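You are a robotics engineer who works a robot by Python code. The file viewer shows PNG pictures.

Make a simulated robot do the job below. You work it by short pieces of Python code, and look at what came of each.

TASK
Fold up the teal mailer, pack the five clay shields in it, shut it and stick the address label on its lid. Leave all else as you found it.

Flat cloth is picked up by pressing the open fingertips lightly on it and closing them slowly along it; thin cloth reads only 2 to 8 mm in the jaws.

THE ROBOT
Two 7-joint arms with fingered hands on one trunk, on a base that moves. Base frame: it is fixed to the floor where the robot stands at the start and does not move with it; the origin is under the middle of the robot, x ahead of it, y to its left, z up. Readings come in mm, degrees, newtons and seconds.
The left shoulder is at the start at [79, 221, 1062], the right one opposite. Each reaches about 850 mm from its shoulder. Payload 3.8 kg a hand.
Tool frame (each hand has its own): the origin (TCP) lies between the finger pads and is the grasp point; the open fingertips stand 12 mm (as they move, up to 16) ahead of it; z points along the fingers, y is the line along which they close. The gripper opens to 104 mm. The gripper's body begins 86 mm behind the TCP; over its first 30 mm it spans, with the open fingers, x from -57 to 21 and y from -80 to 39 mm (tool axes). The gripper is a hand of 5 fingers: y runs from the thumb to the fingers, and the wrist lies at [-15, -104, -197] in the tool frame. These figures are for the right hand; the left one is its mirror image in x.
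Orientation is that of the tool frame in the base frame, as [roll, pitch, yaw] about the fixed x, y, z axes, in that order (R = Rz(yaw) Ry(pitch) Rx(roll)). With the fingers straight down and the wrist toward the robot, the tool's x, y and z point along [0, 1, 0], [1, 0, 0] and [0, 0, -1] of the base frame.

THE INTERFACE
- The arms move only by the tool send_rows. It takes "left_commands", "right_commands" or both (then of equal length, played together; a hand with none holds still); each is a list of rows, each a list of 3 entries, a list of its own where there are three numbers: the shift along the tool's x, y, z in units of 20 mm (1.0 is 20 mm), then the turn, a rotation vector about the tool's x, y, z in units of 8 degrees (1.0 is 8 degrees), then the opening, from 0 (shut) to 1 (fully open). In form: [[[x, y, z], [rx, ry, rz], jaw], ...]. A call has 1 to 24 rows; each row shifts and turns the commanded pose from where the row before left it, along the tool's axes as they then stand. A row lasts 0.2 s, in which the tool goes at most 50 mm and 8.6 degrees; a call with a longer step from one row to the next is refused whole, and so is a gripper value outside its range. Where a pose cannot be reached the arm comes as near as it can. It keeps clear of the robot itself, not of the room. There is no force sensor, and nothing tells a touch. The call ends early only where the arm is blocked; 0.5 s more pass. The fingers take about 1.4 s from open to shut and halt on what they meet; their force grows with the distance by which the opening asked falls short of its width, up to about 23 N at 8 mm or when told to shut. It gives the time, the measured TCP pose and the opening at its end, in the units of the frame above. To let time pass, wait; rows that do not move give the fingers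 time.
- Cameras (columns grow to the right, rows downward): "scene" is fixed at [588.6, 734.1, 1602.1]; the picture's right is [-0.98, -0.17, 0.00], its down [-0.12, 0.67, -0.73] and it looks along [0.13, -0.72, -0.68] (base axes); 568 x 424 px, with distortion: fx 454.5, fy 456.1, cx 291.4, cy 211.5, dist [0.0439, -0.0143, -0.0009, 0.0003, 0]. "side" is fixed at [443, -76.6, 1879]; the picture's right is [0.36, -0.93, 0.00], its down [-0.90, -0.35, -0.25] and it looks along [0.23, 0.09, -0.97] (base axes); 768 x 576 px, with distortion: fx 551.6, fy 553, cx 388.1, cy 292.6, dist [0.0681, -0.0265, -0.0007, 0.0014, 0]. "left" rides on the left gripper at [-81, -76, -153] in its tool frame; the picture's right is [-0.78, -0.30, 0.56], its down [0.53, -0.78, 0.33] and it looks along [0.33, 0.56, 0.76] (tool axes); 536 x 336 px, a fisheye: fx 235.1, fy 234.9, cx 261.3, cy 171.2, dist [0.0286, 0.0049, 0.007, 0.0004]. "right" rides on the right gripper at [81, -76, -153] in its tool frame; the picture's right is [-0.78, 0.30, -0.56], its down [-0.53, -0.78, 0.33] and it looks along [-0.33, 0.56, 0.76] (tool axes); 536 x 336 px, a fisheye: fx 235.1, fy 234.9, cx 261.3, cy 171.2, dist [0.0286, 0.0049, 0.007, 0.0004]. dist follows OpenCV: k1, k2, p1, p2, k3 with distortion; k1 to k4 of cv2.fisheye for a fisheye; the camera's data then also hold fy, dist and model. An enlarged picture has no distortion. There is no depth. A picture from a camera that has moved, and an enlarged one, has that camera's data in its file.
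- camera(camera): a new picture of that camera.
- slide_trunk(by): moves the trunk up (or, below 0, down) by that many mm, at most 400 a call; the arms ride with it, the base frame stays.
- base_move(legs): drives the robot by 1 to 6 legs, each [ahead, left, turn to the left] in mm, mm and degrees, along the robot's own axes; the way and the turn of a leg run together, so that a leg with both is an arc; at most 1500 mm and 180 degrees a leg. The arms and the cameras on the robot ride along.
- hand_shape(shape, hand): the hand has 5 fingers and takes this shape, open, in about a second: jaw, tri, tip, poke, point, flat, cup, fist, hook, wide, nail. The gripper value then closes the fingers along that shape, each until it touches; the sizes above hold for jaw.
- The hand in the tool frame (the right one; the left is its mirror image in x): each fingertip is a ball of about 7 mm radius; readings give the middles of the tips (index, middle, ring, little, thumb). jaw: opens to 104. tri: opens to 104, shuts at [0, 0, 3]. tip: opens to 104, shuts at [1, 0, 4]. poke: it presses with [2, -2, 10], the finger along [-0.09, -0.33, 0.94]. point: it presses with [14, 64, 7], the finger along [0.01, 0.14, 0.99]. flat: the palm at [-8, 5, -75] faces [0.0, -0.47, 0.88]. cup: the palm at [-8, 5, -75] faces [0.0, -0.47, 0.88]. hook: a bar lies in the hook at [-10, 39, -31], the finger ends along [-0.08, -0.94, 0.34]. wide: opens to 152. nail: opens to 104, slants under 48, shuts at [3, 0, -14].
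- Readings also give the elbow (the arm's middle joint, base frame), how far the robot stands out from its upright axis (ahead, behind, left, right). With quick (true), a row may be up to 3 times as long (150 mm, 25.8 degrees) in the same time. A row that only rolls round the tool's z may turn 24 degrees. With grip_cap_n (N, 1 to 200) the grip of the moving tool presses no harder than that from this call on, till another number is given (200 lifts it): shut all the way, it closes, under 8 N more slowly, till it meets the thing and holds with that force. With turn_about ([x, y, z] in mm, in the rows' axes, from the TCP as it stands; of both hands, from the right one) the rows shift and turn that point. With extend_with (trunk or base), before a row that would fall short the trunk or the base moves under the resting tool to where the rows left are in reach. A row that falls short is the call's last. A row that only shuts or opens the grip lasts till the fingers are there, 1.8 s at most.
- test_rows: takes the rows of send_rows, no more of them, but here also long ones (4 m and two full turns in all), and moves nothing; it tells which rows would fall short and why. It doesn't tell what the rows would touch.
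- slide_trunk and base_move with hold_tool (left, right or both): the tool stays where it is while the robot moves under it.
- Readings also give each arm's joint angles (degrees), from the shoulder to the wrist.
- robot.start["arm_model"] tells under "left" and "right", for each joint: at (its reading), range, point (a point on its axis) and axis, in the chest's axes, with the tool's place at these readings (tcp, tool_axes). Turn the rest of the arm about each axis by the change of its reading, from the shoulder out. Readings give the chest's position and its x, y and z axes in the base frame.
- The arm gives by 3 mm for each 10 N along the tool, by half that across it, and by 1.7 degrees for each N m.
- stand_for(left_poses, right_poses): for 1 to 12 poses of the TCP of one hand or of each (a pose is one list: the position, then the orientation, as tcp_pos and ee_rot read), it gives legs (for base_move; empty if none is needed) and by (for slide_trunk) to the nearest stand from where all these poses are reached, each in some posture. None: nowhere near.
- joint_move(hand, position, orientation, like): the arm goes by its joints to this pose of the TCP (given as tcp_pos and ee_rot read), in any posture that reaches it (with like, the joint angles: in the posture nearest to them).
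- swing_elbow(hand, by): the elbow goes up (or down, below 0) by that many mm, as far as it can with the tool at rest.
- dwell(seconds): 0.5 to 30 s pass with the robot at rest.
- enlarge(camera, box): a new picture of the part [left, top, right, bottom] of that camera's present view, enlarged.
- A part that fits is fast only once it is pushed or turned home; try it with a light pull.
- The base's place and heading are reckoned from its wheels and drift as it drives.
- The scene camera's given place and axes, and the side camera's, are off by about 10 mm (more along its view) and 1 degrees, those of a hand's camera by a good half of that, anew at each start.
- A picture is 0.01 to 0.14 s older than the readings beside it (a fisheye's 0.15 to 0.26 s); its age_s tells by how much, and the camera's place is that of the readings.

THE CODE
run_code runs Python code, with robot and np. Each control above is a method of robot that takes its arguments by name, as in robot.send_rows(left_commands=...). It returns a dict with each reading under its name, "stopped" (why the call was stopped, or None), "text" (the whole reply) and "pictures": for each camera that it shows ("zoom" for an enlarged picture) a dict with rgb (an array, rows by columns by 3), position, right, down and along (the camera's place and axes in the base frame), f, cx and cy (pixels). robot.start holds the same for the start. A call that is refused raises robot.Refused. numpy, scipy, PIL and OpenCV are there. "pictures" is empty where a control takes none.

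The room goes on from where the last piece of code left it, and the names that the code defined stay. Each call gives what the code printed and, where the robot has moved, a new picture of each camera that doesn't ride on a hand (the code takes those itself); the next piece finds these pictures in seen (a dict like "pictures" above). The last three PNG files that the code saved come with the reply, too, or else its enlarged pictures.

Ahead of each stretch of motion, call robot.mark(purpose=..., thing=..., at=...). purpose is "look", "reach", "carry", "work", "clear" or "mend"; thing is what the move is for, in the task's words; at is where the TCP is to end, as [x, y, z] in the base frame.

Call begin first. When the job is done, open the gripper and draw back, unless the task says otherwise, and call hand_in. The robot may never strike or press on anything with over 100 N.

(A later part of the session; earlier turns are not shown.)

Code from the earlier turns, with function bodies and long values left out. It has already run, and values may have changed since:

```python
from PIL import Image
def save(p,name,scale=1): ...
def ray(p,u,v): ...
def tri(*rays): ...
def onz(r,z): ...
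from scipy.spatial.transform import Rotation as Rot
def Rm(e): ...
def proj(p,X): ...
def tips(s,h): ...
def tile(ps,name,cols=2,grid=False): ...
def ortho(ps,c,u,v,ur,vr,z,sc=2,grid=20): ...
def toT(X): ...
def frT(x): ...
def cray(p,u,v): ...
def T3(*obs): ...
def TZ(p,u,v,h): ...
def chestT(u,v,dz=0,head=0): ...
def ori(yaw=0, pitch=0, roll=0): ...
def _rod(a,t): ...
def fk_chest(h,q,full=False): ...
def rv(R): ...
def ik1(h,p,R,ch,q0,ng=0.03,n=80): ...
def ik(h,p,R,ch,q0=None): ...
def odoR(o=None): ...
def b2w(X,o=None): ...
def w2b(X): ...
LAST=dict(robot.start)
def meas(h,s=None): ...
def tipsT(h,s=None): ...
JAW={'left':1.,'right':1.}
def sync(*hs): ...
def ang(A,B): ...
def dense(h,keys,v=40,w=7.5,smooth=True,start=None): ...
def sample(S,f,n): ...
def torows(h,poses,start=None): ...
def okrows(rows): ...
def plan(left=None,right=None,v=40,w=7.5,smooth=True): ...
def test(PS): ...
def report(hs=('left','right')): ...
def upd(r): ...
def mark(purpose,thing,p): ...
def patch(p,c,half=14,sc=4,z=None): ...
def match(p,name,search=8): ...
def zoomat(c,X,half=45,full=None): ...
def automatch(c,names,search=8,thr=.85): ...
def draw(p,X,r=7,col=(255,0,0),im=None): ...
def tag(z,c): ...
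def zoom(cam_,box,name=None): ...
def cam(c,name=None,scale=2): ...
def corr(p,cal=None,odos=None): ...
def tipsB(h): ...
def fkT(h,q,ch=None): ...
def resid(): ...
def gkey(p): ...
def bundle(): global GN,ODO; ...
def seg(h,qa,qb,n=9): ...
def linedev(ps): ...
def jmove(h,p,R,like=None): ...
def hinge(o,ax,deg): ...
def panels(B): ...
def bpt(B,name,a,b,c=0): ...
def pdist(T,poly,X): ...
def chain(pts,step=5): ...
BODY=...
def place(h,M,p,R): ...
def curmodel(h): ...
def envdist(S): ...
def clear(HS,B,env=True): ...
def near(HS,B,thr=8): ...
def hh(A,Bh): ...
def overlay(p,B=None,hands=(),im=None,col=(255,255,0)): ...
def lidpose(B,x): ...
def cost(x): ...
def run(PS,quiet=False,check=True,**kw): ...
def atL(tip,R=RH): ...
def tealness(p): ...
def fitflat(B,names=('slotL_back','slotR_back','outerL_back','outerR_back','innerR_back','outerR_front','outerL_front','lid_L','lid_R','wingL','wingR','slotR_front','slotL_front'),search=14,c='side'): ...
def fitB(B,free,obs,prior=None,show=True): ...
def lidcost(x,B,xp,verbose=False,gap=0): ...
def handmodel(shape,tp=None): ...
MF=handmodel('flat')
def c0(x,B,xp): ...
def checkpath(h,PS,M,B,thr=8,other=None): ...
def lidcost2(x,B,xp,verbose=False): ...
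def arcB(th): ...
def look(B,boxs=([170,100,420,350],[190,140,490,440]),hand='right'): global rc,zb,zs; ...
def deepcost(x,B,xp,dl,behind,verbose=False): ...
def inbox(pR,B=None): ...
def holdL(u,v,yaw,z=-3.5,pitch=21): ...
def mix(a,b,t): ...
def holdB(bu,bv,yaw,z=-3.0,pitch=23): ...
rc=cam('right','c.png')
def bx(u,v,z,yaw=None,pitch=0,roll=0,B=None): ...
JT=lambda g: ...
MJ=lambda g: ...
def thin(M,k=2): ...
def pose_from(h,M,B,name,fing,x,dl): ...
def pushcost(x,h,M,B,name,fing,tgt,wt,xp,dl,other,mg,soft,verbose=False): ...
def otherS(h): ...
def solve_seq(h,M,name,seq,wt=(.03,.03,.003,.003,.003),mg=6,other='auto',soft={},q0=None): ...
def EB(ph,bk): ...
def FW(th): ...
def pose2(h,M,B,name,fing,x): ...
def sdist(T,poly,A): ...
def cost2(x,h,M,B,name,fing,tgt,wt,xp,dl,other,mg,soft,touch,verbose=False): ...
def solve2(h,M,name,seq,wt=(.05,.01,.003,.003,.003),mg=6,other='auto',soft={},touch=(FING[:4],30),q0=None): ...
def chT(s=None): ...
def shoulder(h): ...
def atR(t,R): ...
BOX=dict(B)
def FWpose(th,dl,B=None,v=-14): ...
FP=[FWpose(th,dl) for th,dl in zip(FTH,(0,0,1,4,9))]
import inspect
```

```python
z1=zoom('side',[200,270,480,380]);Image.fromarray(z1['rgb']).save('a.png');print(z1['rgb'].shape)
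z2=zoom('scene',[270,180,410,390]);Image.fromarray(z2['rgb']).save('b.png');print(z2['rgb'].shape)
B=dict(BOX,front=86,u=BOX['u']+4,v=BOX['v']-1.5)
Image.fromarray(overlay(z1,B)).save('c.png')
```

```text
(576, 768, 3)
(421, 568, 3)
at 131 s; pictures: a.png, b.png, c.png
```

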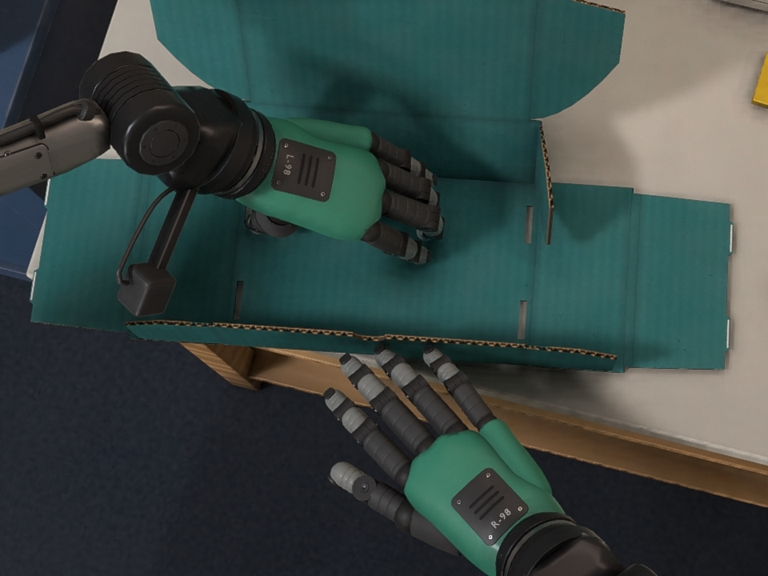

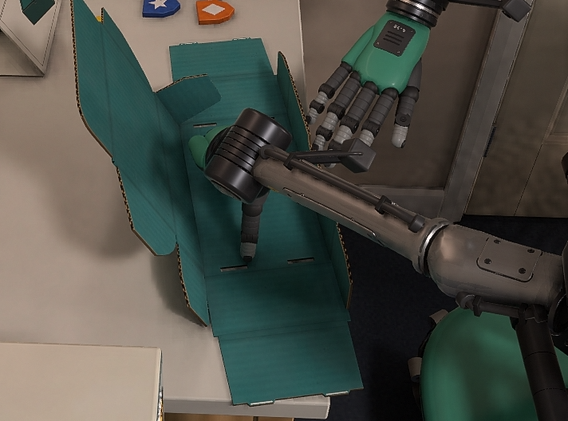

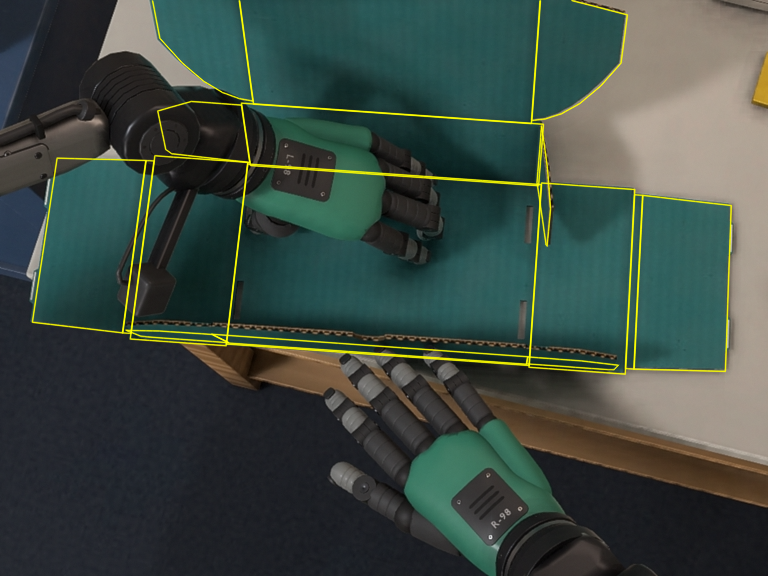

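```python
BOX=fitB(dict(BOX,front=93),['u','v','yaw','front'],[(z1,'inR',61,-247.5,729,204),(z1,'inR',-61,-247.5,725,369),(z1,'inL',-61,247.5,32,322),(z1,'outR',68,-176.5,633,188),(z1,'outR',-68,-176.5,624,372),(z1,'efR',-115.5,-168,616,358),(z1,'efL',-115.5,168,126,323)])
FP2=[FWpose(120,2),FWpose(141,2)]
PS=plan(right=[k+(None,12) for k in FP2],w=6)
checkpath('right',PS,MF,dict(BOX,front=141),thr=-100,other=place('left',curmodel('left'),*meas('left')))
print(near(place('left',curmodel('left'),*meas('left')),dict(BOX,front=143),15))
r=run(PS)
report(('left',))
look(dict(BOX,front=140))
```

```text
{'u': -69.0, 'v': -0.3, 'yaw': 10.0, 'front': 91.7} res [ 0.4 -0.2 -0.7  0.3 -0.3 -0.2  0.1 -0.1  0.   0.2  1.1 -0.4 -0.3  0.4]
right 5 rows {'other': (19.3, 4)}
{'middle/base': 0.3, 'index/base': 2.0, 'middle/table': 2.3, 'thumb/base': 3.7, 'index/table': 4.0, 'ring/base': 5.1, 'thumb/table': 5.7, 'index/front': 6.0, 'ring/table': 7.1, 'thumb/outL': 12.9}
right tcp [-176.3  -78.5    6.8] err [-0.9  3.1  2.1] rot err [ 0.4 -0.9  0.3] gap 0.0 q [ 25.  52. -43. 115.  64. -48. -18.] elbow [-473. -414.  205.]
   tips [[-137.5, 6.0, 43.3], [-111.6, 3.2, 38.7], [-99.2, -15.3, 40.7], [-91.0, -47.6, 51.3], [-183.0, -14.3, 62.1]]
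left tcp [-59.9  32.   14.7] err [ 2.3 -4.1  5.7] rot err [-1.2 -0.7  0.3] gap 104.0 q [  84.   25. -101.   70.  115.  -45.  -54.] elbow [-290.  344.  320.]
   tips [[-59.8, -26.9, 11.4], [-42.7, -25.5, 10.6], [-25.6, -25.4, 14.6], [-11.8, -21.3, 34.0], [-66.4, 91.3, 13.8]]
at 132 s; pictures: scene, side, a.png, b.png, c.png
```

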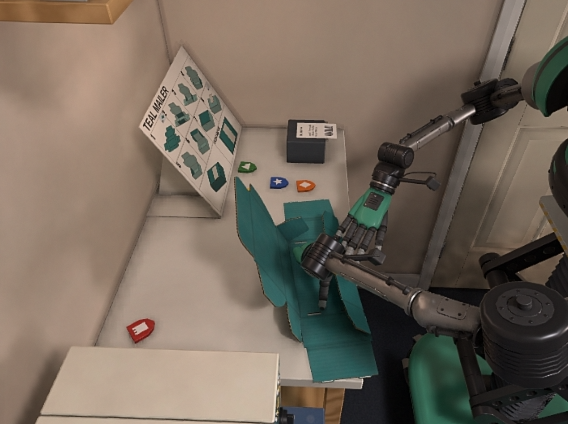

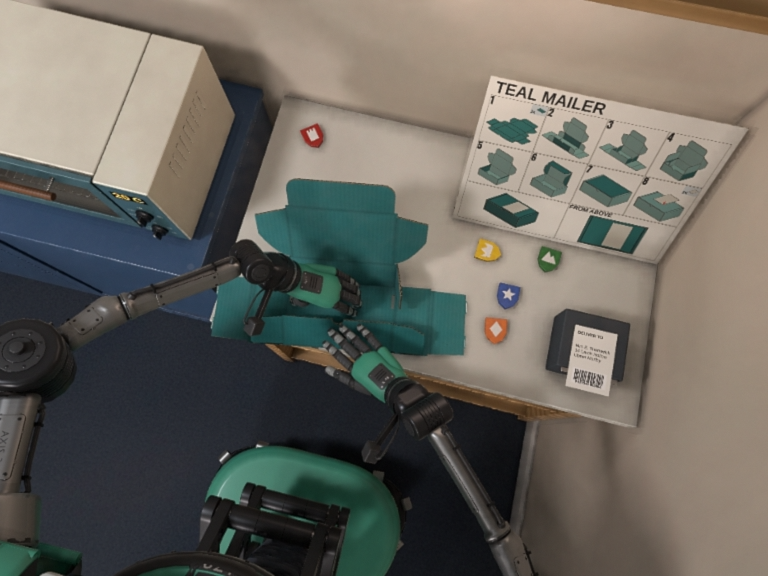

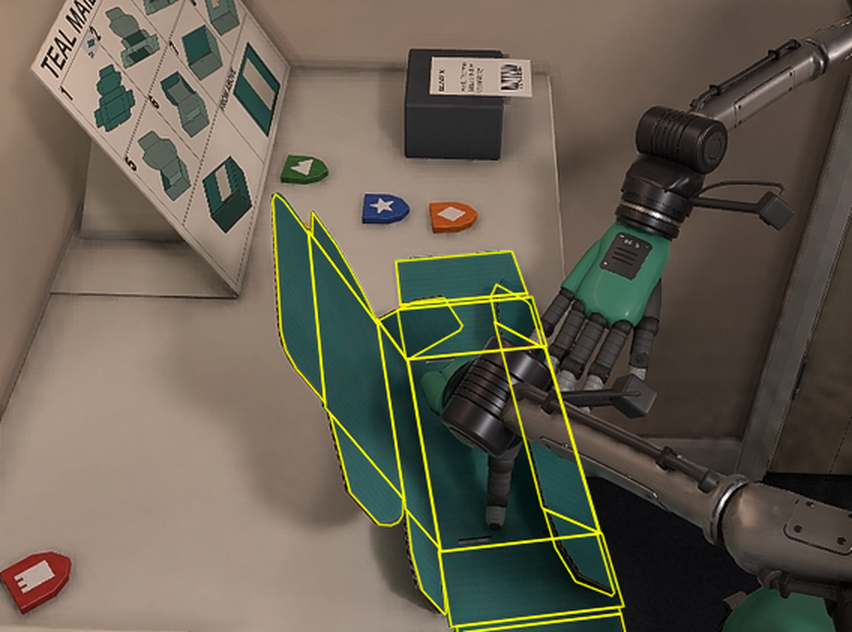

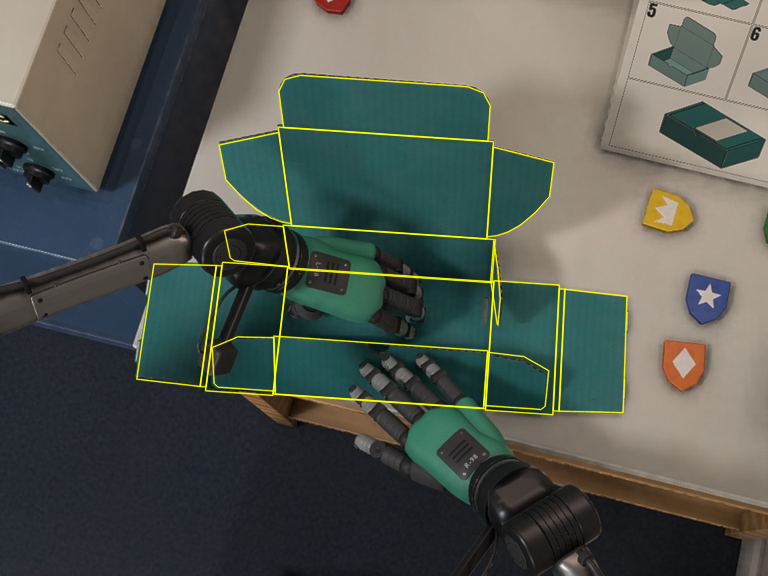

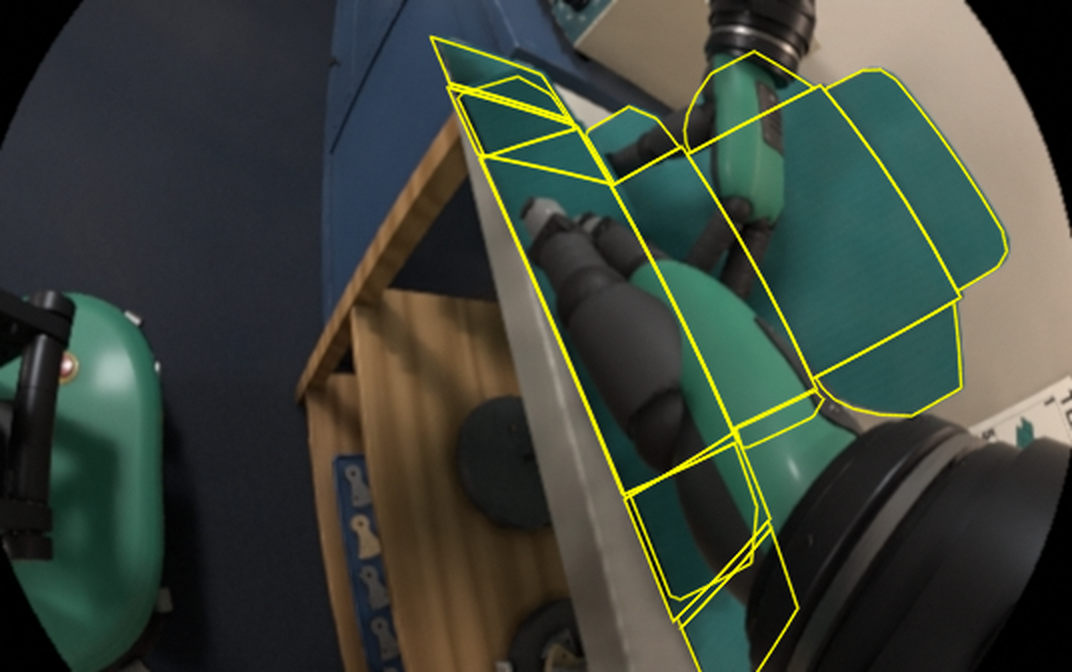

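```python
z1=zoom('side',[200,270,480,380]);Image.fromarray(overlay(z1,dict(BOX,front=140))).save('a.png')
np.set_printoptions(linewidth=200,suppress=True,precision=1)
for g in (0,.5,1):
    M=MJ(g);print(g)
    for k in M:
        if k in('index','middle','ring','little','thumb'): print(' ',k,np.round(M[k][::max(1,len(M[k])//5)]).tolist(),M[k][-1])
print({k:(len(v),v[:,:3].min(0),v[:,:3].max(0),v[:,3].max()) for k,v in BODY.items()})
print(shoulder('left'),shoulder('right'))
print([ (j['range']) for j in robot.start['arm_model']['right']['joints']] if 'joints' in robot.start['arm_model']['right'] else robot.start['arm_model']['right'])
```

```text
0
  index [[12.0, 20.0, -84.0, 10.0], [11.0, 24.0, -68.0, 10.0], [10.0, 29.0, -52.0, 10.0], [9.0, 33.0, -35.0, 10.0], [8.0, 31.0, -25.0, 10.0], [7.0, 19.0, -11.0, 8.0], [6.0, 7.0, 4.0, 7.0]] [6.  7.  4.  7.3]
  middle [[-10.0, 22.0, -88.0, 10.0], [-10.0, 30.0, -65.0, 10.0], [-10.0, 38.0, -43.0, 10.0], [-11.0, 38.0, -27.0, 10.0], [-11.0, 20.0, -10.0, 8.0]] [-11.    7.    3.5   7.3]
  ring [[-30.0, 18.0, -88.0, 10.0], [-29.0, 26.0, -67.0, 10.0], [-29.0, 33.0, -46.0, 10.0], [-28.0, 34.0, -31.0, 10.0], [-28.0, 19.0, -13.0, 8.0]] [-27.5   8.    0.    7.3]
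  little [[-47.0, 8.0, -88.0, 10.0], [-46.0, 15.0, -71.0, 10.0], [-45.0, 22.0, -53.0, 10.0], [-44.0, 22.0, -41.0, 10.0], [-43.0, 15.0, -24.0, 8.0]] [-42.5  10.  -12.    7.3]
  thumb [[5.0, -45.0, -100.0, 16.0], [4.0, -44.0, -76.0, 14.0], [3.0, -44.0, -52.0, 13.0], [2.0, -36.0, -36.0, 12.0], [0.0, -25.0, -15.0, 10.0], [0.0, -8.0, 3.0, 8.0]] [ 0. -8.  3.  8.]
0.5
  index [[12.0, 20.0, -84.0, 10.0], [11.0, 29.0, -70.0, 10.0], [10.0, 38.0, -56.0, 10.0], [9.0, 47.0, -41.0, 10.0], [8.0, 47.0, -31.0, 10.0], [7.0, 40.0, -13.0, 8.0], [6.0, 33.0, 4.0, 7.0]] [ 6.  33.   4.   7.3]
  middle [[-10.0, 22.0, -88.0, 10.0], [-10.0, 35.0, -71.0, 10.0], [-10.0, 48.0, -53.0, 10.0], [-11.0, 58.0, -40.0, 10.0], [-11.0, 47.0, -21.0, 9.0], [-11.0, 36.0, -1.0, 8.0]] [-11.   33.    3.5   7.3]
  ring [[-30.0, 18.0, -88.0, 10.0], [-29.0, 31.0, -70.0, 10.0], [-29.0, 44.0, -52.0, 10.0], [-28.0, 49.0, -37.0, 10.0], [-28.0, 40.0, -16.0, 8.0]] [-27.5  34.    0.    7.3]
  little [[-47.0, 8.0, -88.0, 10.0], [-46.0, 19.0, -72.0, 10.0], [-45.0, 29.0, -57.0, 10.0], [-44.0, 33.0, -45.0, 10.0], [-43.0, 33.0, -26.0, 8.0]] [-42.5  33.5 -13.8   7.3]
  thumb [[5.0, -45.0, -100.0, 16.0], [4.0, -46.0, -76.0, 14.0], [3.0, -48.0, -52.0, 13.0], [2.0, -45.0, -35.0, 12.0], [0.0, -40.0, -12.0, 10.0]] [  0. -34.   3.   8.]
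1
  index [[12.0, 20.0, -84.0, 10.0], [11.0, 30.0, -71.0, 10.0], [10.0, 40.0, -57.0, 10.0], [9.0, 51.0, -44.0, 10.0], [8.0, 55.0, -33.0, 10.0], [7.0, 57.0, -15.0, 8.0], [6.0, 59.0, 4.0, 7.0]] [ 6.  59.   4.   7.3]
  middle [[-10.0, 22.0, -88.0, 10.0], [-10.0, 38.0, -73.0, 10.0], [-10.0, 53.0, -58.0, 10.0], [-11.0, 65.0, -46.0, 10.0], [-11.0, 62.0, -21.0, 9.0], [-11.0, 59.0, 4.0, 7.0]] [-11.   59.    3.5   7.3]
  ring [[-30.0, 18.0, -88.0, 10.0], [-29.0, 33.0, -71.0, 10.0], [-29.0, 47.0, -54.0, 10.0], [-28.0, 55.0, -40.0, 10.0], [-28.0, 58.0, -17.0, 8.0]] [-27.5  60.    0.    7.3]
  little [[-47.0, 8.0, -88.0, 10.0], [-46.0, 18.0, -74.0, 10.0], [-45.0, 28.0, -60.0, 10.0], [-45.0, 34.0, -51.0, 10.0], [-44.0, 46.0, -35.0, 9.0], [-42.0, 57.0, -19.0, 7.0]] [-42.5  57.  -19.    7.3]
  thumb [[5.0, -45.0, -100.0, 16.0], [4.0, -48.0, -82.0, 15.0], [4.0, -50.0, -64.0, 14.0], [3.0, -52.0, -52.0, 13.0], [2.0, -55.0, -33.0, 12.0], [0.0, -58.0, -14.0, 10.0], [0.0, -60.0, 3.0, 8.0]] [  0. -60.   3.   8.]
{'palm': (37, array([ -44.,  -65., -148.]), array([  8.,  16., -90.]), np.float64(26.0)), 'wrist': (5, array([ -15., -115., -212.]), array([ -15.,  -74., -157.]), np.float64(48.0)), 'cam': (7, array([  20.,  -95., -180.]), array([  88.,  -84., -163.]), np.float64(25.0))}
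[-560.5  243.9  382.7] [-560.1 -198.3  382.5]
{'at': [3.88, 118.29, 31.31, 106.26, 103.91, -66.86, 31.69], 'range': [[-66.0, 170.0], [-23.0, 147.0], [-147.0, 147.0], [2.0, 144.0], [-164.0, 164.0], [-115.0, 115.0], [-172.0, 172.0]], 'point': [[39.7, -152.1, 0.2], [39.7, -221.1, 0.2], [36.9, -298.3, 41.6], [54.6, -471.0, 153.5], [144.2, -443.3, 209.1], [322.0, -335.6, 289.8], [364.8, -335.6, 255.2]], 'axis': [[0.0, -1.0, 0.0], [-0.9977, 0.0, -0.0679], [-0.0322, -0.8806, 0.4728], [-0.5695, 0.4049, 0.7153], [0.7975, 0.483, 0.3616], [0.3301, -0.851, 0.4085], [0.7778, 0.0, -0.6285]], 'slides': [False, False, False, False, False, False, False], 'tcp': [471.3, -320.6, 123.8], 'tool_axes': [[0.0001, 1.0, 0.0001], [0.97, -0.0001, 0.2429], [0.2429, 0.0001, -0.97]]}
at 132 s; pictures: a.png
```

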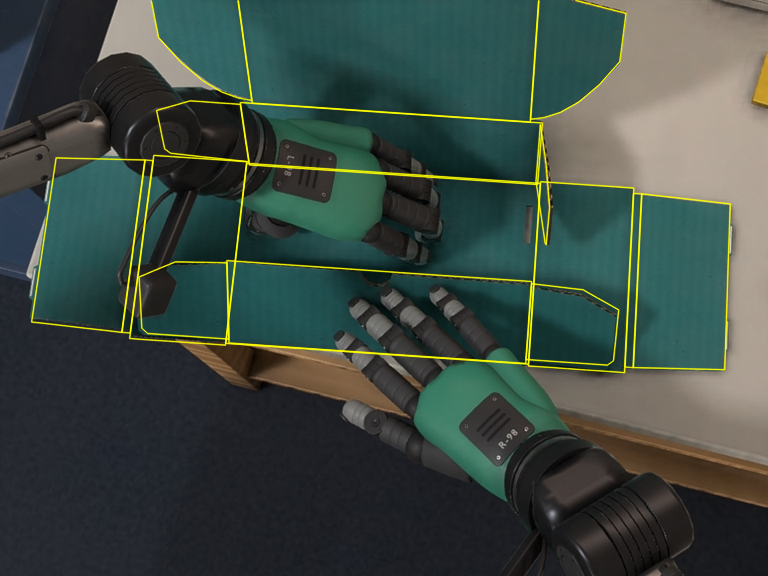

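```python
def tipat(h,M,fing,X,R):
    return np.array(X,float)-R@(M[fing][-1,:3]*(np.array([-1,1,1]) if h=='left' else 1)),R
def earpose(h,B,ear,ang_,g,yaw,pitch=0,roll=0,hgt=41,rad=46,off=8.3,fing='index'):
    s=1 if ear[2]=='L' else -1;sa=-1 if ear[1]=='f' else 1
    X=bpt(dict(B,**{ear:ang_}),ear,sa*(66.7+hgt),s*(105.5+rad),-off)
    return tipat(h,MJ(g),fing,X,ori(B['yaw']+yaw,pitch,roll))
def showseq(h,seq,q0=None,other=None,thr=8):
    qq=LAST[h+'_joint angles'] if q0 is None else q0
    for it in seq:
        p,R,M,B=it[:4];qq,e,pts,m_=ik(h,p,R,chT(),qq);HS=place(h,M,p,R)
        wr=p+R@np.array([15 if h=='left' else -15,-104,-197])
        print(np.round(p),np.round(qq),'e',np.round(e,1) if e[0]>.5 else 0,'d',round(np.linalg.norm(wr-shoulder(h))),'oth',None if other is None else round(float(hh({k:v[::2] for k,v in HS.items()},{k:v[::2] for k,v in other.items()}))),near(HS,B,thr))
    return qq
B79=dict(BOX,front=78)
LS=place('left',curmodel('left'),*meas('left'))
EF=[(0,.9,30,0,16),(0,.9,28,0,8.3),(45,.75,18,0,8.3),(90,.6,5,0,8.3),(125,.5,-3,0,8.3),(150,.25,-6,0,8.3)]
seq=[earpose('right',B79,'efR',a,g,y,p,off=o)+(MJ(g),dict(B79,efR=a)) for a,g,y,p,o in EF]
S0=bx(-195,-165,35,35,0)
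showseq('right',[FWpose(110,0)+(MF,dict(BOX,front=110)),FWpose(78,-4)+(MF,B79),S0+(MF,B79),S0+(MJ(1),B79)]+seq,other=LS,thr=10)
```

```text
[-202.  -83.   14.] [ 21.  57. -42. 121.  62. -44. -13.] e 0 d 358 oth 42 {'ring/front': -0.0, 'little/front': 3.2, 'middle/front': 8.3}
[-232.  -87.    5.] [ 14.  64. -42. 126.  60. -34. -12.] e 0 d 337 oth 74 {'ring/front': 4.0, 'little/front': 5.6}
[-232. -197.   35.] [ 12.  84. -34. 130.  65. -36.   2.] e 0 d 315 oth 119 {'ring/efR': 8.7}
[-232. -197.   35.] [ 14.  84. -36. 130.  65. -36.   2.] e 0 d 315 oth 158 {}
[-170. -204.   42.] [ 22.  72. -35. 120.  66. -47.  -0.] e 0 d 361 oth 137 {'middle/efR': -5.5, 'index/efR': 3.0, 'ring/efR': 3.9}
[-164. -202.   43.] [ 24.  71. -37. 120.  63. -48.   3.] e 0 d 362 oth 133 {'middle/efR': -7.9, 'index/efR': -4.7, 'ring/efR': 7.1}
[-130. -177.   51.] [ 33.  62. -42. 118.  51. -56.  19.] e 0 d 373 oth 105 {'index/efR': -6.3, 'middle/efR': 2.1}
[-114. -133.   55.] [ 42.  54. -53. 118.  37. -66.  42.] e 0 d 374 oth 69 {'index/efR': -1.8}
[-119. -101.   54.] [ 50.  49. -63. 118.  30. -73.  58.] e 0 d 371 oth 48 {'index/efR': -0.0}
[-121.  -84.   51.] [ 55.  47. -69. 118.  28. -75.  64.] e 0 d 373 oth 38 {'index/efR': -0.0, 'thumb/front': 1.1, 'middle/efR': 7.0}
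at 132 s; pictures: none, as the robot has not moved
```

```python
S0=bx(-200,-158,35,25,0)
PS=plan(right=[FWpose(112,-1)+(None,18),FWpose(76,-8)+(None,22),S0+(None,30)],w=7)
checkpath('right',PS,MF,lambda i:dict(BOX,front=[125,110,90,78][min(i,3)]),thr=10,other=LS)
showseq('right',[S0+(MF,B79)])
mark('reach','front right ear of the teal mailer',S0[0])
r=run(PS)
upd(robot.hand_shape(shape='jaw',hand='right'));JAW['right']=1
report()
look(B79)
```

```text
right 8 rows {'ring/front': (-7.8, 1), 'little/front': (-6.7, 0), 'middle/front': (-4.0, 0), 'ring/efR': (8.9, 6), 'other': (22.5, 0)}
[-239. -191.   35.] [  7.  84. -32. 135.  48. -39.  24.] e 0 d 295 oth None {}
right tcp [-239.4 -190.9   35.2] err [-0.8 -0.4  0.2] rot err [ 0.1 -0.2  0.3] gap 0.0 q [ -1.  83. -23. 135.  49. -39.  23.] elbow [-538. -484.  334.]
   tips [[-168.2, -125.4, 60.2], [-145.8, -138.5, 54.9], [-140.9, -161.0, 59.0], [-146.3, -192.3, 71.8], [-216.3, -124.5, 83.0]]
left tcp [-61.4  32.9  13.7] err [ 0.8 -3.2  4.7] rot err [-1.3 -0.6  0.1] gap 103.9 q [  84.   25. -101.   70.  115.  -45.  -54.] elbow [-285.  344.  320.]
   tips [[-61.5, -26.0, 10.5], [-44.4, -24.6, 9.7], [-27.3, -24.6, 13.6], [-13.4, -20.5, 33.1], [-67.7, 92.3, 12.7]]
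right tcp [-239.5 -191.    34.9] err [-0.9 -0.5 -0.1] rot err [ 0.  -0.   0.5] gap 98.2 q [ -1.  83. -23. 135.  49. -39.  23.] elbow [-539. -484.  334.]
   tips [[-193.1, -151.0, 32.6], [-184.0, -164.8, 31.0], [-171.4, -177.9, 35.3], [-166.1, -192.6, 55.7], [-286.7, -214.3, 31.4]]
at 135 s; pictures: scene, side, a.png, b.png, c.png
```

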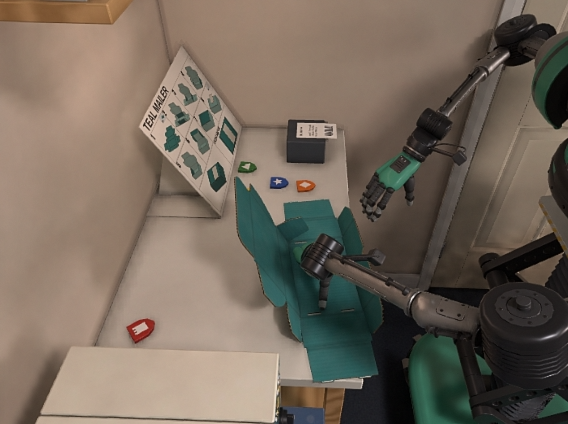

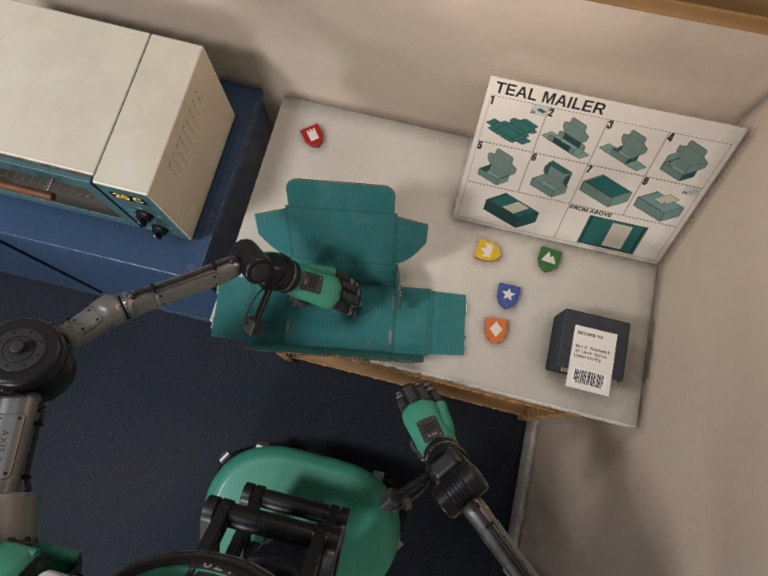

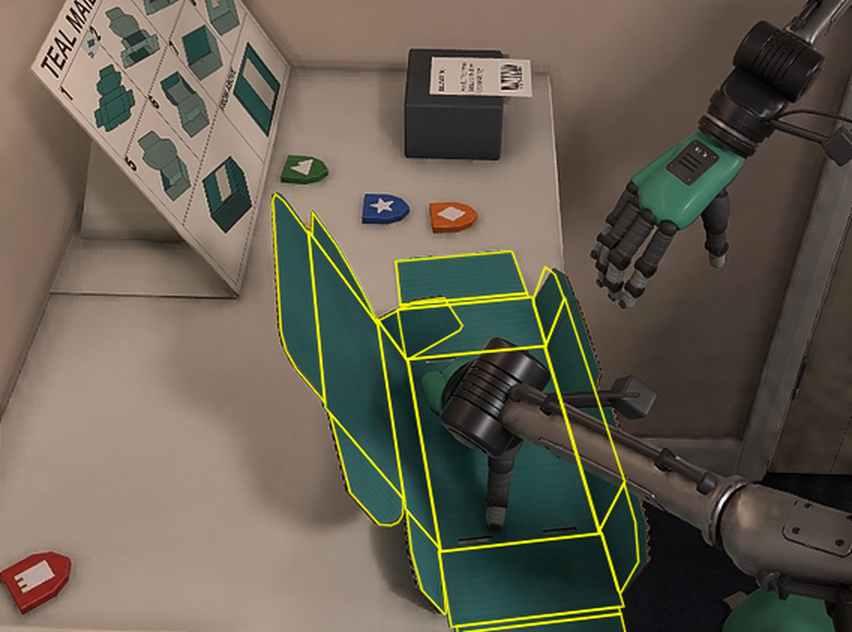

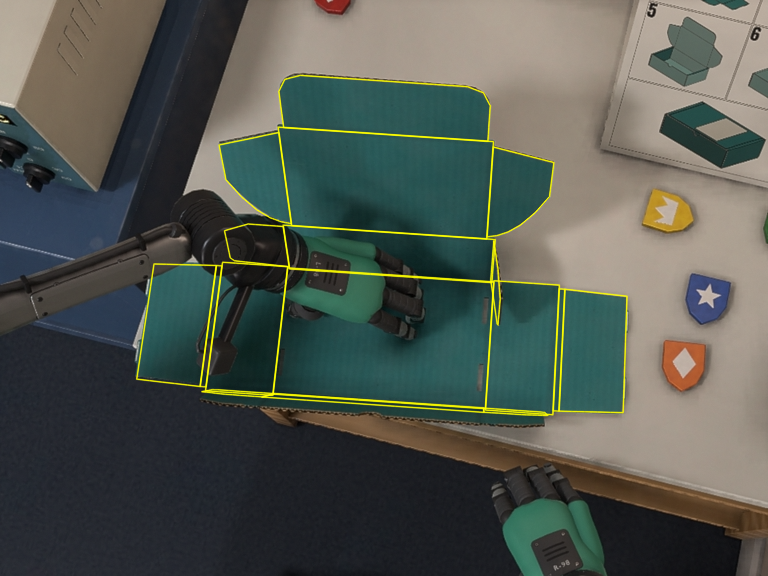

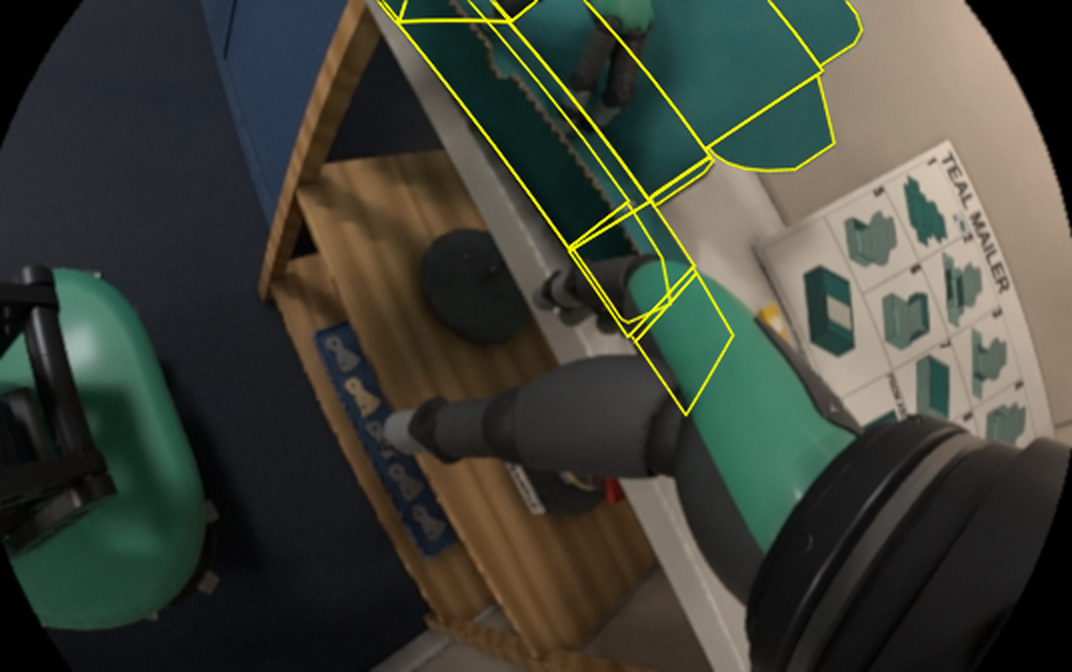

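```python
z1=zoom('side',[200,270,480,380]);Image.fromarray(overlay(z1,dict(BOX,front=65))).save('a.png')
z2=zoom('scene',[280,280,400,370]);Image.fromarray(overlay(z2,dict(BOX,front=65))).resize((1136,848),Image.LANCZOS).save('b.png')
Image.fromarray(overlay(rc,dict(BOX,front=65))).resize((1072,672),Image.LANCZOS).save('c.png')
```

```text
at 135 s; pictures: a.png, b.png, c.png
```

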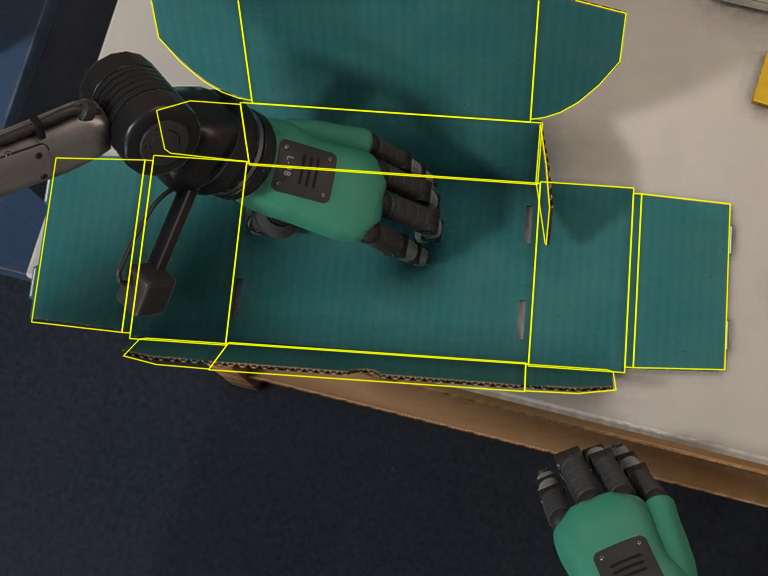

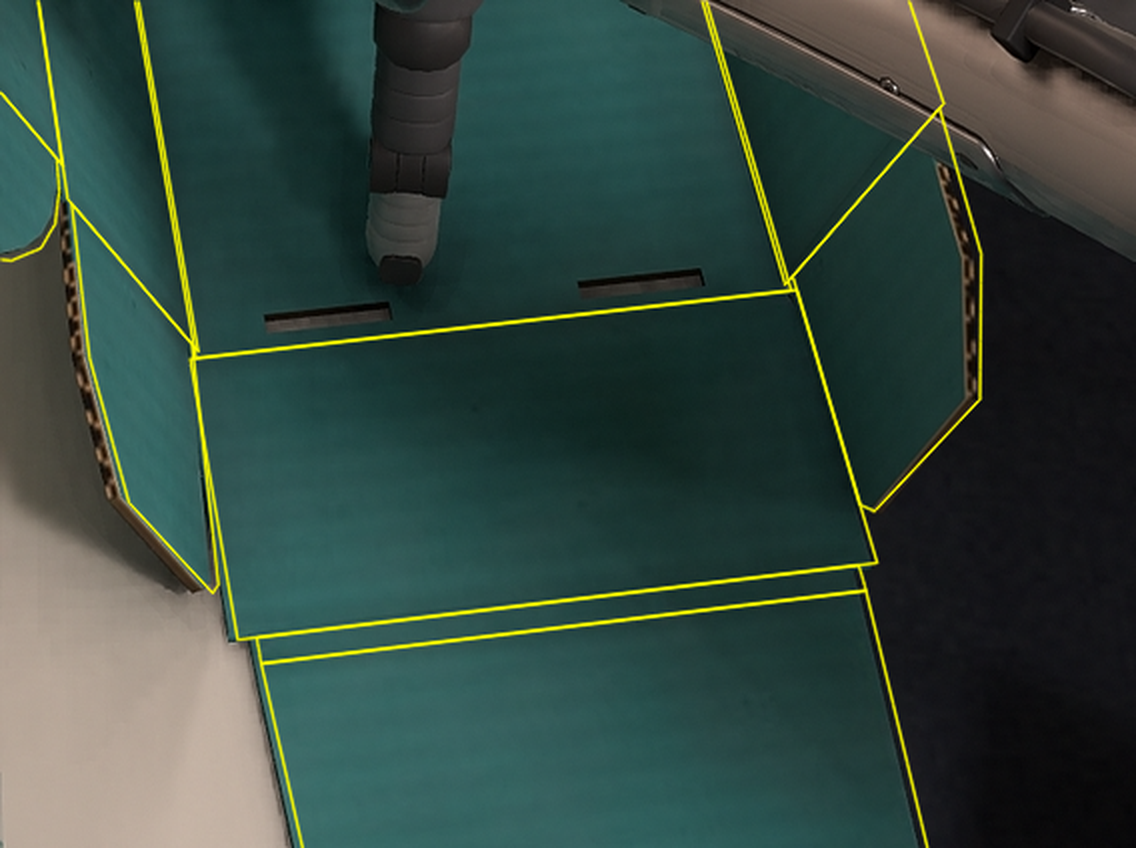

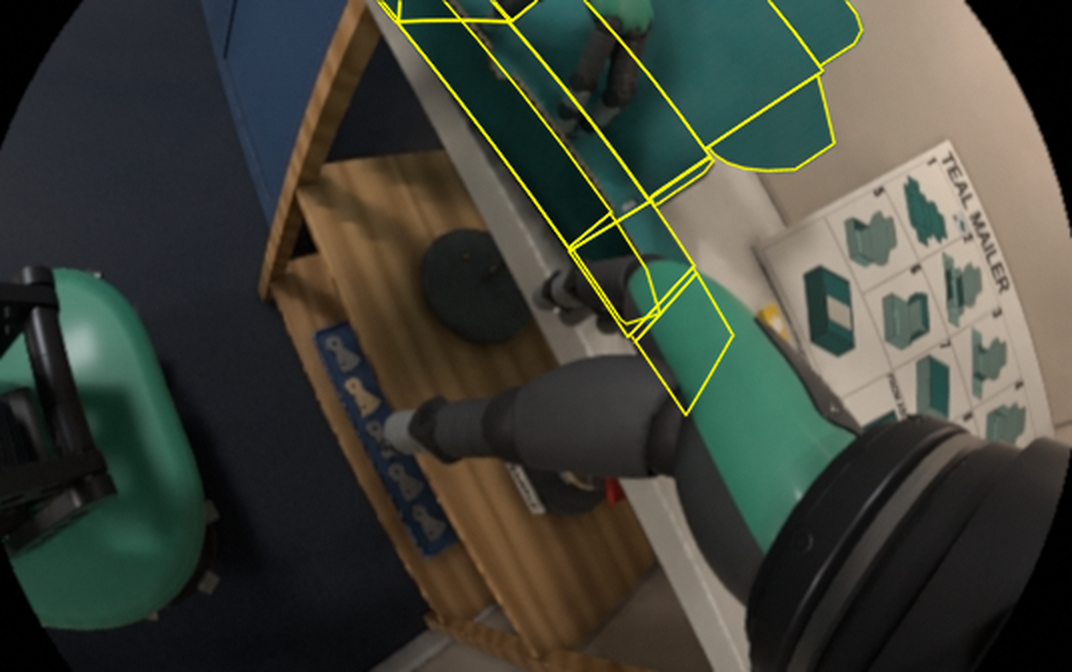

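```python
BOX['front']=66
def touchpose(h,M,B,panel,p,R,dl=0,parts=('index','middle','ring','little')):
    T,poly=panels(B)[panel];p=np.array(p,float)
    for it in range(6):
        HS=place(h,M,p,R);A=np.vstack([HS[k] for k in parts]);d=sdist(T,poly,A)[0].min()
        p=p+T[:3,2]*(d+dl)
    return p,R
EF=[(66,0,.9,18,0,-9),(74,15,.85,14,0,0),(75,50,.7,8,2,0),(66,90,.55,2,4,0),(60,125,.45,-2,8,0),(68,150,.22,-3,10,0)]
seq=[]
for fw,a,g,y,pt,dl in EF:
    B=dict(BOX,front=fw,efR=a);p,R=earpose('right',B,'efR',a,g,y,pt,hgt=40,rad=46)
    seq.append(touchpose('right',MJ(g),B,'efR',p,R,dl)+(MJ(g),B,g))
B=dict(BOX,front=76,efR=172);R=ori(BOX['yaw']-3,10);p=bpt(B,'front',-66.7-43,-66,3)
seq.append((p,R,MJ(.04),B,0.0))
showseq('right',seq,other=LS,thr=8)
PS=plan(right=[(s[0],s[1],s[4],v) for s,v in zip(seq,(25,14,14,14,14,10,8))],w=6)
test(PS);print(len(PS['right']))
```

```text
[-203. -200.   26.] [  7.  74. -28. 129.  46. -46.  25.] e 0 d 323 oth 152 {}
[-167. -193.   42.] [ 19.  68. -33. 125.  46. -54.  26.] e 0 d 341 oth 132 {'index/efR': -0.0, 'middle/efR': 0.8}
[-135. -173.   49.] [ 27.  61. -40. 122.  39. -58.  34.] e 0 d 355 oth 109 {'index/efR': -0.0}
[-123. -135.   58.] [ 35.  55. -48. 122.  29. -65.  47.] e 0 d 353 oth 79 {'index/efR': -0.0}
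[-133. -104.   57.] [ 36.  51. -54. 125.  17. -69.  57.] e 0 d 339 oth 60 {'index/efR': -0.0, 'thumb/front': 5.6}
[-128.  -87.   50.] [ 35.  48. -56. 124.  12. -70.  59.] e 0 d 347 oth 46 {'thumb/front': -2.1, 'index/efR': 0.0, 'middle/efR': 7.9}
[-131.  -78.   43.] [ 35.  46. -56. 123.  10. -71.  60.] e 0 d 349 oth 41 {'index/efR': -2.6, 'thumb/front': -1.7, 'middle/efR': -1.1, 'ring/efR': 1.6, 'middle/front': 2.9, 'ring/front': 3.3, 'thumb/efR': 3.7, 'index/front': 3.8, 'little/front': 5.5, 'little/efR': 5.7}
right 17 rows: every row is in reach
right fingertips at the last pose, as now bent (base frame): [[637.0, 17.0, 851.0], [641.0, 0.0, 849.0], [646.0, -16.0, 853.0], [643.0, -33.0, 872.0], [526.0, -10.0, 830.0]]
17
at 135 s; pictures: scene, side
```

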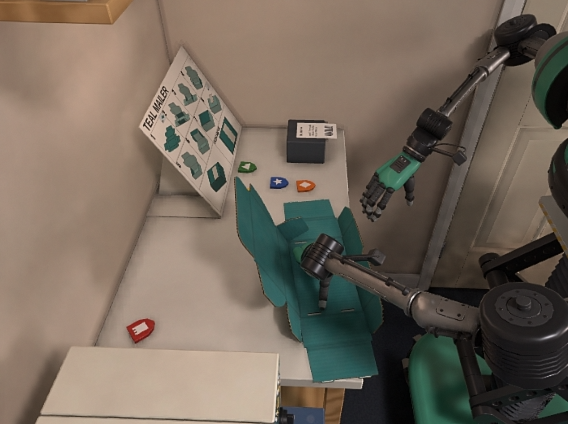

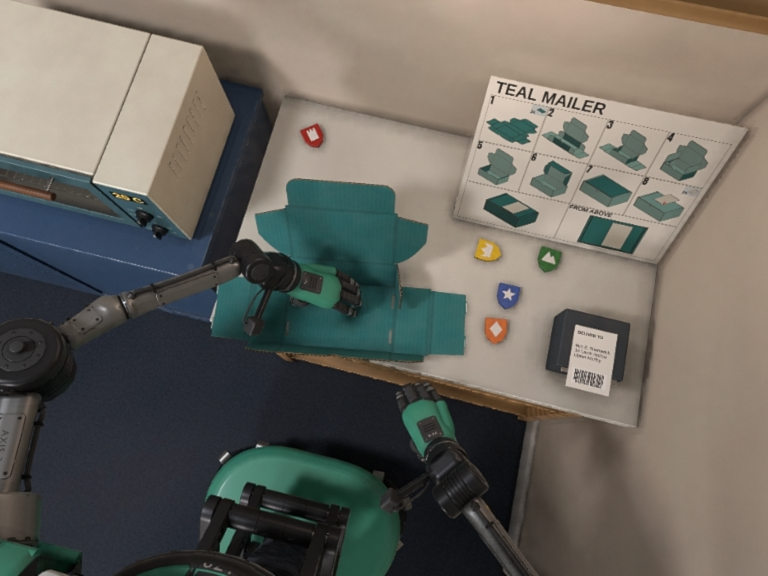

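```python
mark('work','front right ear of the teal mailer',seq[-1][0])
r=run(PS,grip_cap_n=8)
report(('left',))
look(dict(BOX,front=76,efR=170),([250,170,420,340],[280,250,480,400]))
```

```text
right tcp [-132.7  -77.5   41.8] err [-2.1  0.6 -1.6] rot err [-0.1  0.1  0.1] gap 38.7 q [ 20.  36. -40. 123.   5. -72.  46.] elbow [-477. -354.  150.]
   tips [[-108.1, -69.6, 42.3], [-102.0, -84.3, 44.3], [-102.6, -101.1, 46.8], [-101.2, -115.7, 58.6], [-152.9, -79.3, 37.0]]
left tcp [-61.5  33.1  13.8] err [ 0.7 -3.   4.8] rot err [-1.3 -0.7  0.1] gap 104.0 q [  84.   25. -101.   70.  115.  -45.  -55.] elbow [-291.  344.  320.]
   tips [[-61.6, -25.8, 10.6], [-44.4, -24.4, 9.8], [-27.4, -24.4, 13.8], [-13.5, -20.3, 33.2], [-67.7, 92.5, 12.8]]
at 139 s; pictures: scene, side, a.png, b.png, c.png
```

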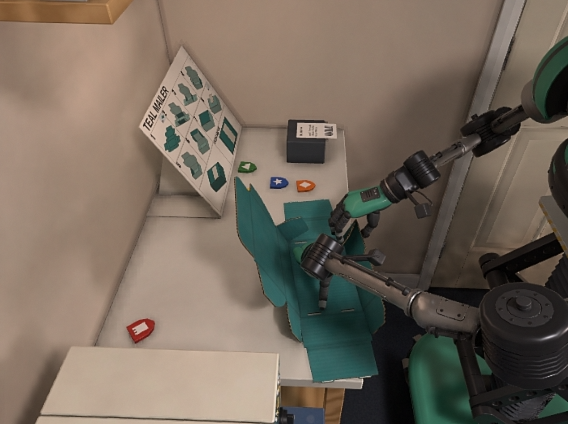

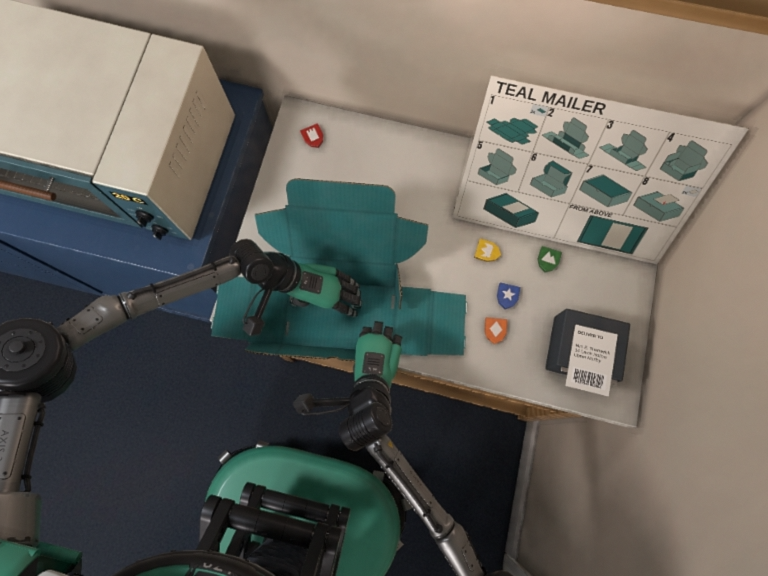

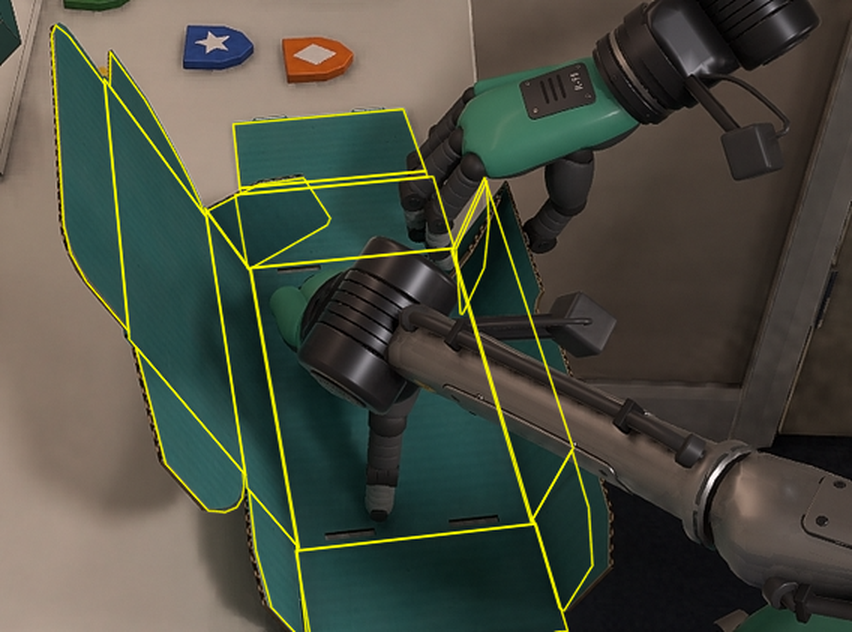

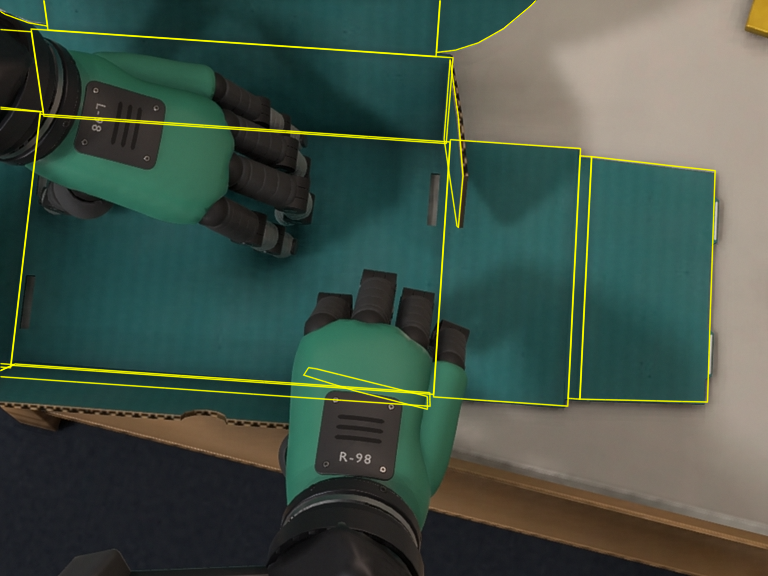

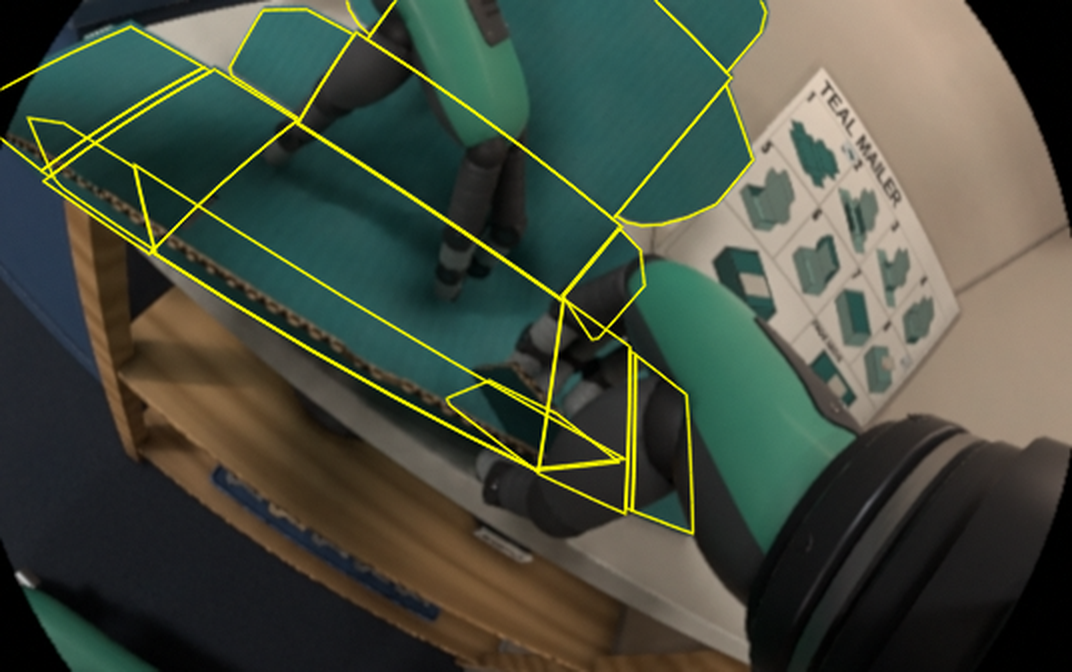

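```python
print(np.round([inbox(t) for t in tipsT('right')],1))
for fw,a in((58,135),(60,143),(60,150)):
    print(fw,a,near(place('right',curmodel('right'),*meas('right')),dict(BOX,front=fw,efR=a),8))
z3=zoom('right',[190,150,330,260]);Image.fromarray(z3['rgb']).save('a.png')
z2=zoom('scene',[325,200,385,260]);Image.fromarray(z2['rgb']).save('b.png')
Image.fromarray(np.vstack([overlay(z3,dict(BOX,front=59,efR=140))[:,:536],overlay(z2,dict(BOX,front=59,efR=140))[:,:536]])).save('c.png')
```

```text
Traceback (most recent call last):
  File "code108", line 1, in <module>
    print(np.round([inbox(t) for t in tipsT('right')],1))
                    ~~~~~^^^
  File "code66", line 6, in inbox
    T=panels(B or BOX)['base'][0];return T[:3,3]+T[:3,:3]@pR[0],T[:3,:3]@pR[1]
                                                 ~~~~~~~~^~~~~~
ValueError: matmul: Input operand 1 does not have enough dimensions (has 0, gufunc core with signature (n?,k),(k,m?)->(n?,m?) requires 1)
at 139 s; pictures: none, as the robot has not moved
```

```python
def tobox(X,B=None):
    T=panels(B or BOX)['base'][0];Y=(np.atleast_2d(X)-T[:3,3])@T[:3,:3];Y[:,2]+=1;return Y
print(np.round(tobox(tipsT('right')),1))
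for fw,a in((58,135),(60,143),(60,150)):
    print(fw,a,near(place('right',curmodel('right'),*meas('right')),dict(BOX,front=fw,efR=a),8))
z3=zoom('right',[190,150,330,260]);Image.fromarray(z3['rgb']).resize((1072,672),Image.LANCZOS).save('a.png')
z2=zoom('scene',[325,200,385,260]);Image.fromarray(z2['rgb']).resize((1136,848),Image.LANCZOS).save('b.png')
Image.fromarray(np.vstack([overlay(z3,dict(BOX,front=59,efR=140))[:,:536],overlay(z2,dict(BOX,front=59,efR=140))[:,:536]])).save('c.png')
```

```text
[[ -50.5  -61.5   42.3]
 [ -47.1  -77.    44.3]
 [ -50.6  -93.5   46.8]
 [ -51.8 -108.1   58.6]
 [ -96.3  -63.3   37. ]]
58 135 {'index/efR': -7.8, 'thumb/front': -3.0, 'middle/efR': -0.4}
60 143 {'index/efR': -7.1, 'thumb/front': -1.4, 'middle/efR': 5.4}
60 150 {'thumb/front': -1.4, 'index/efR': -0.3}
at 139 s; pictures: a.png, b.png, c.png
```

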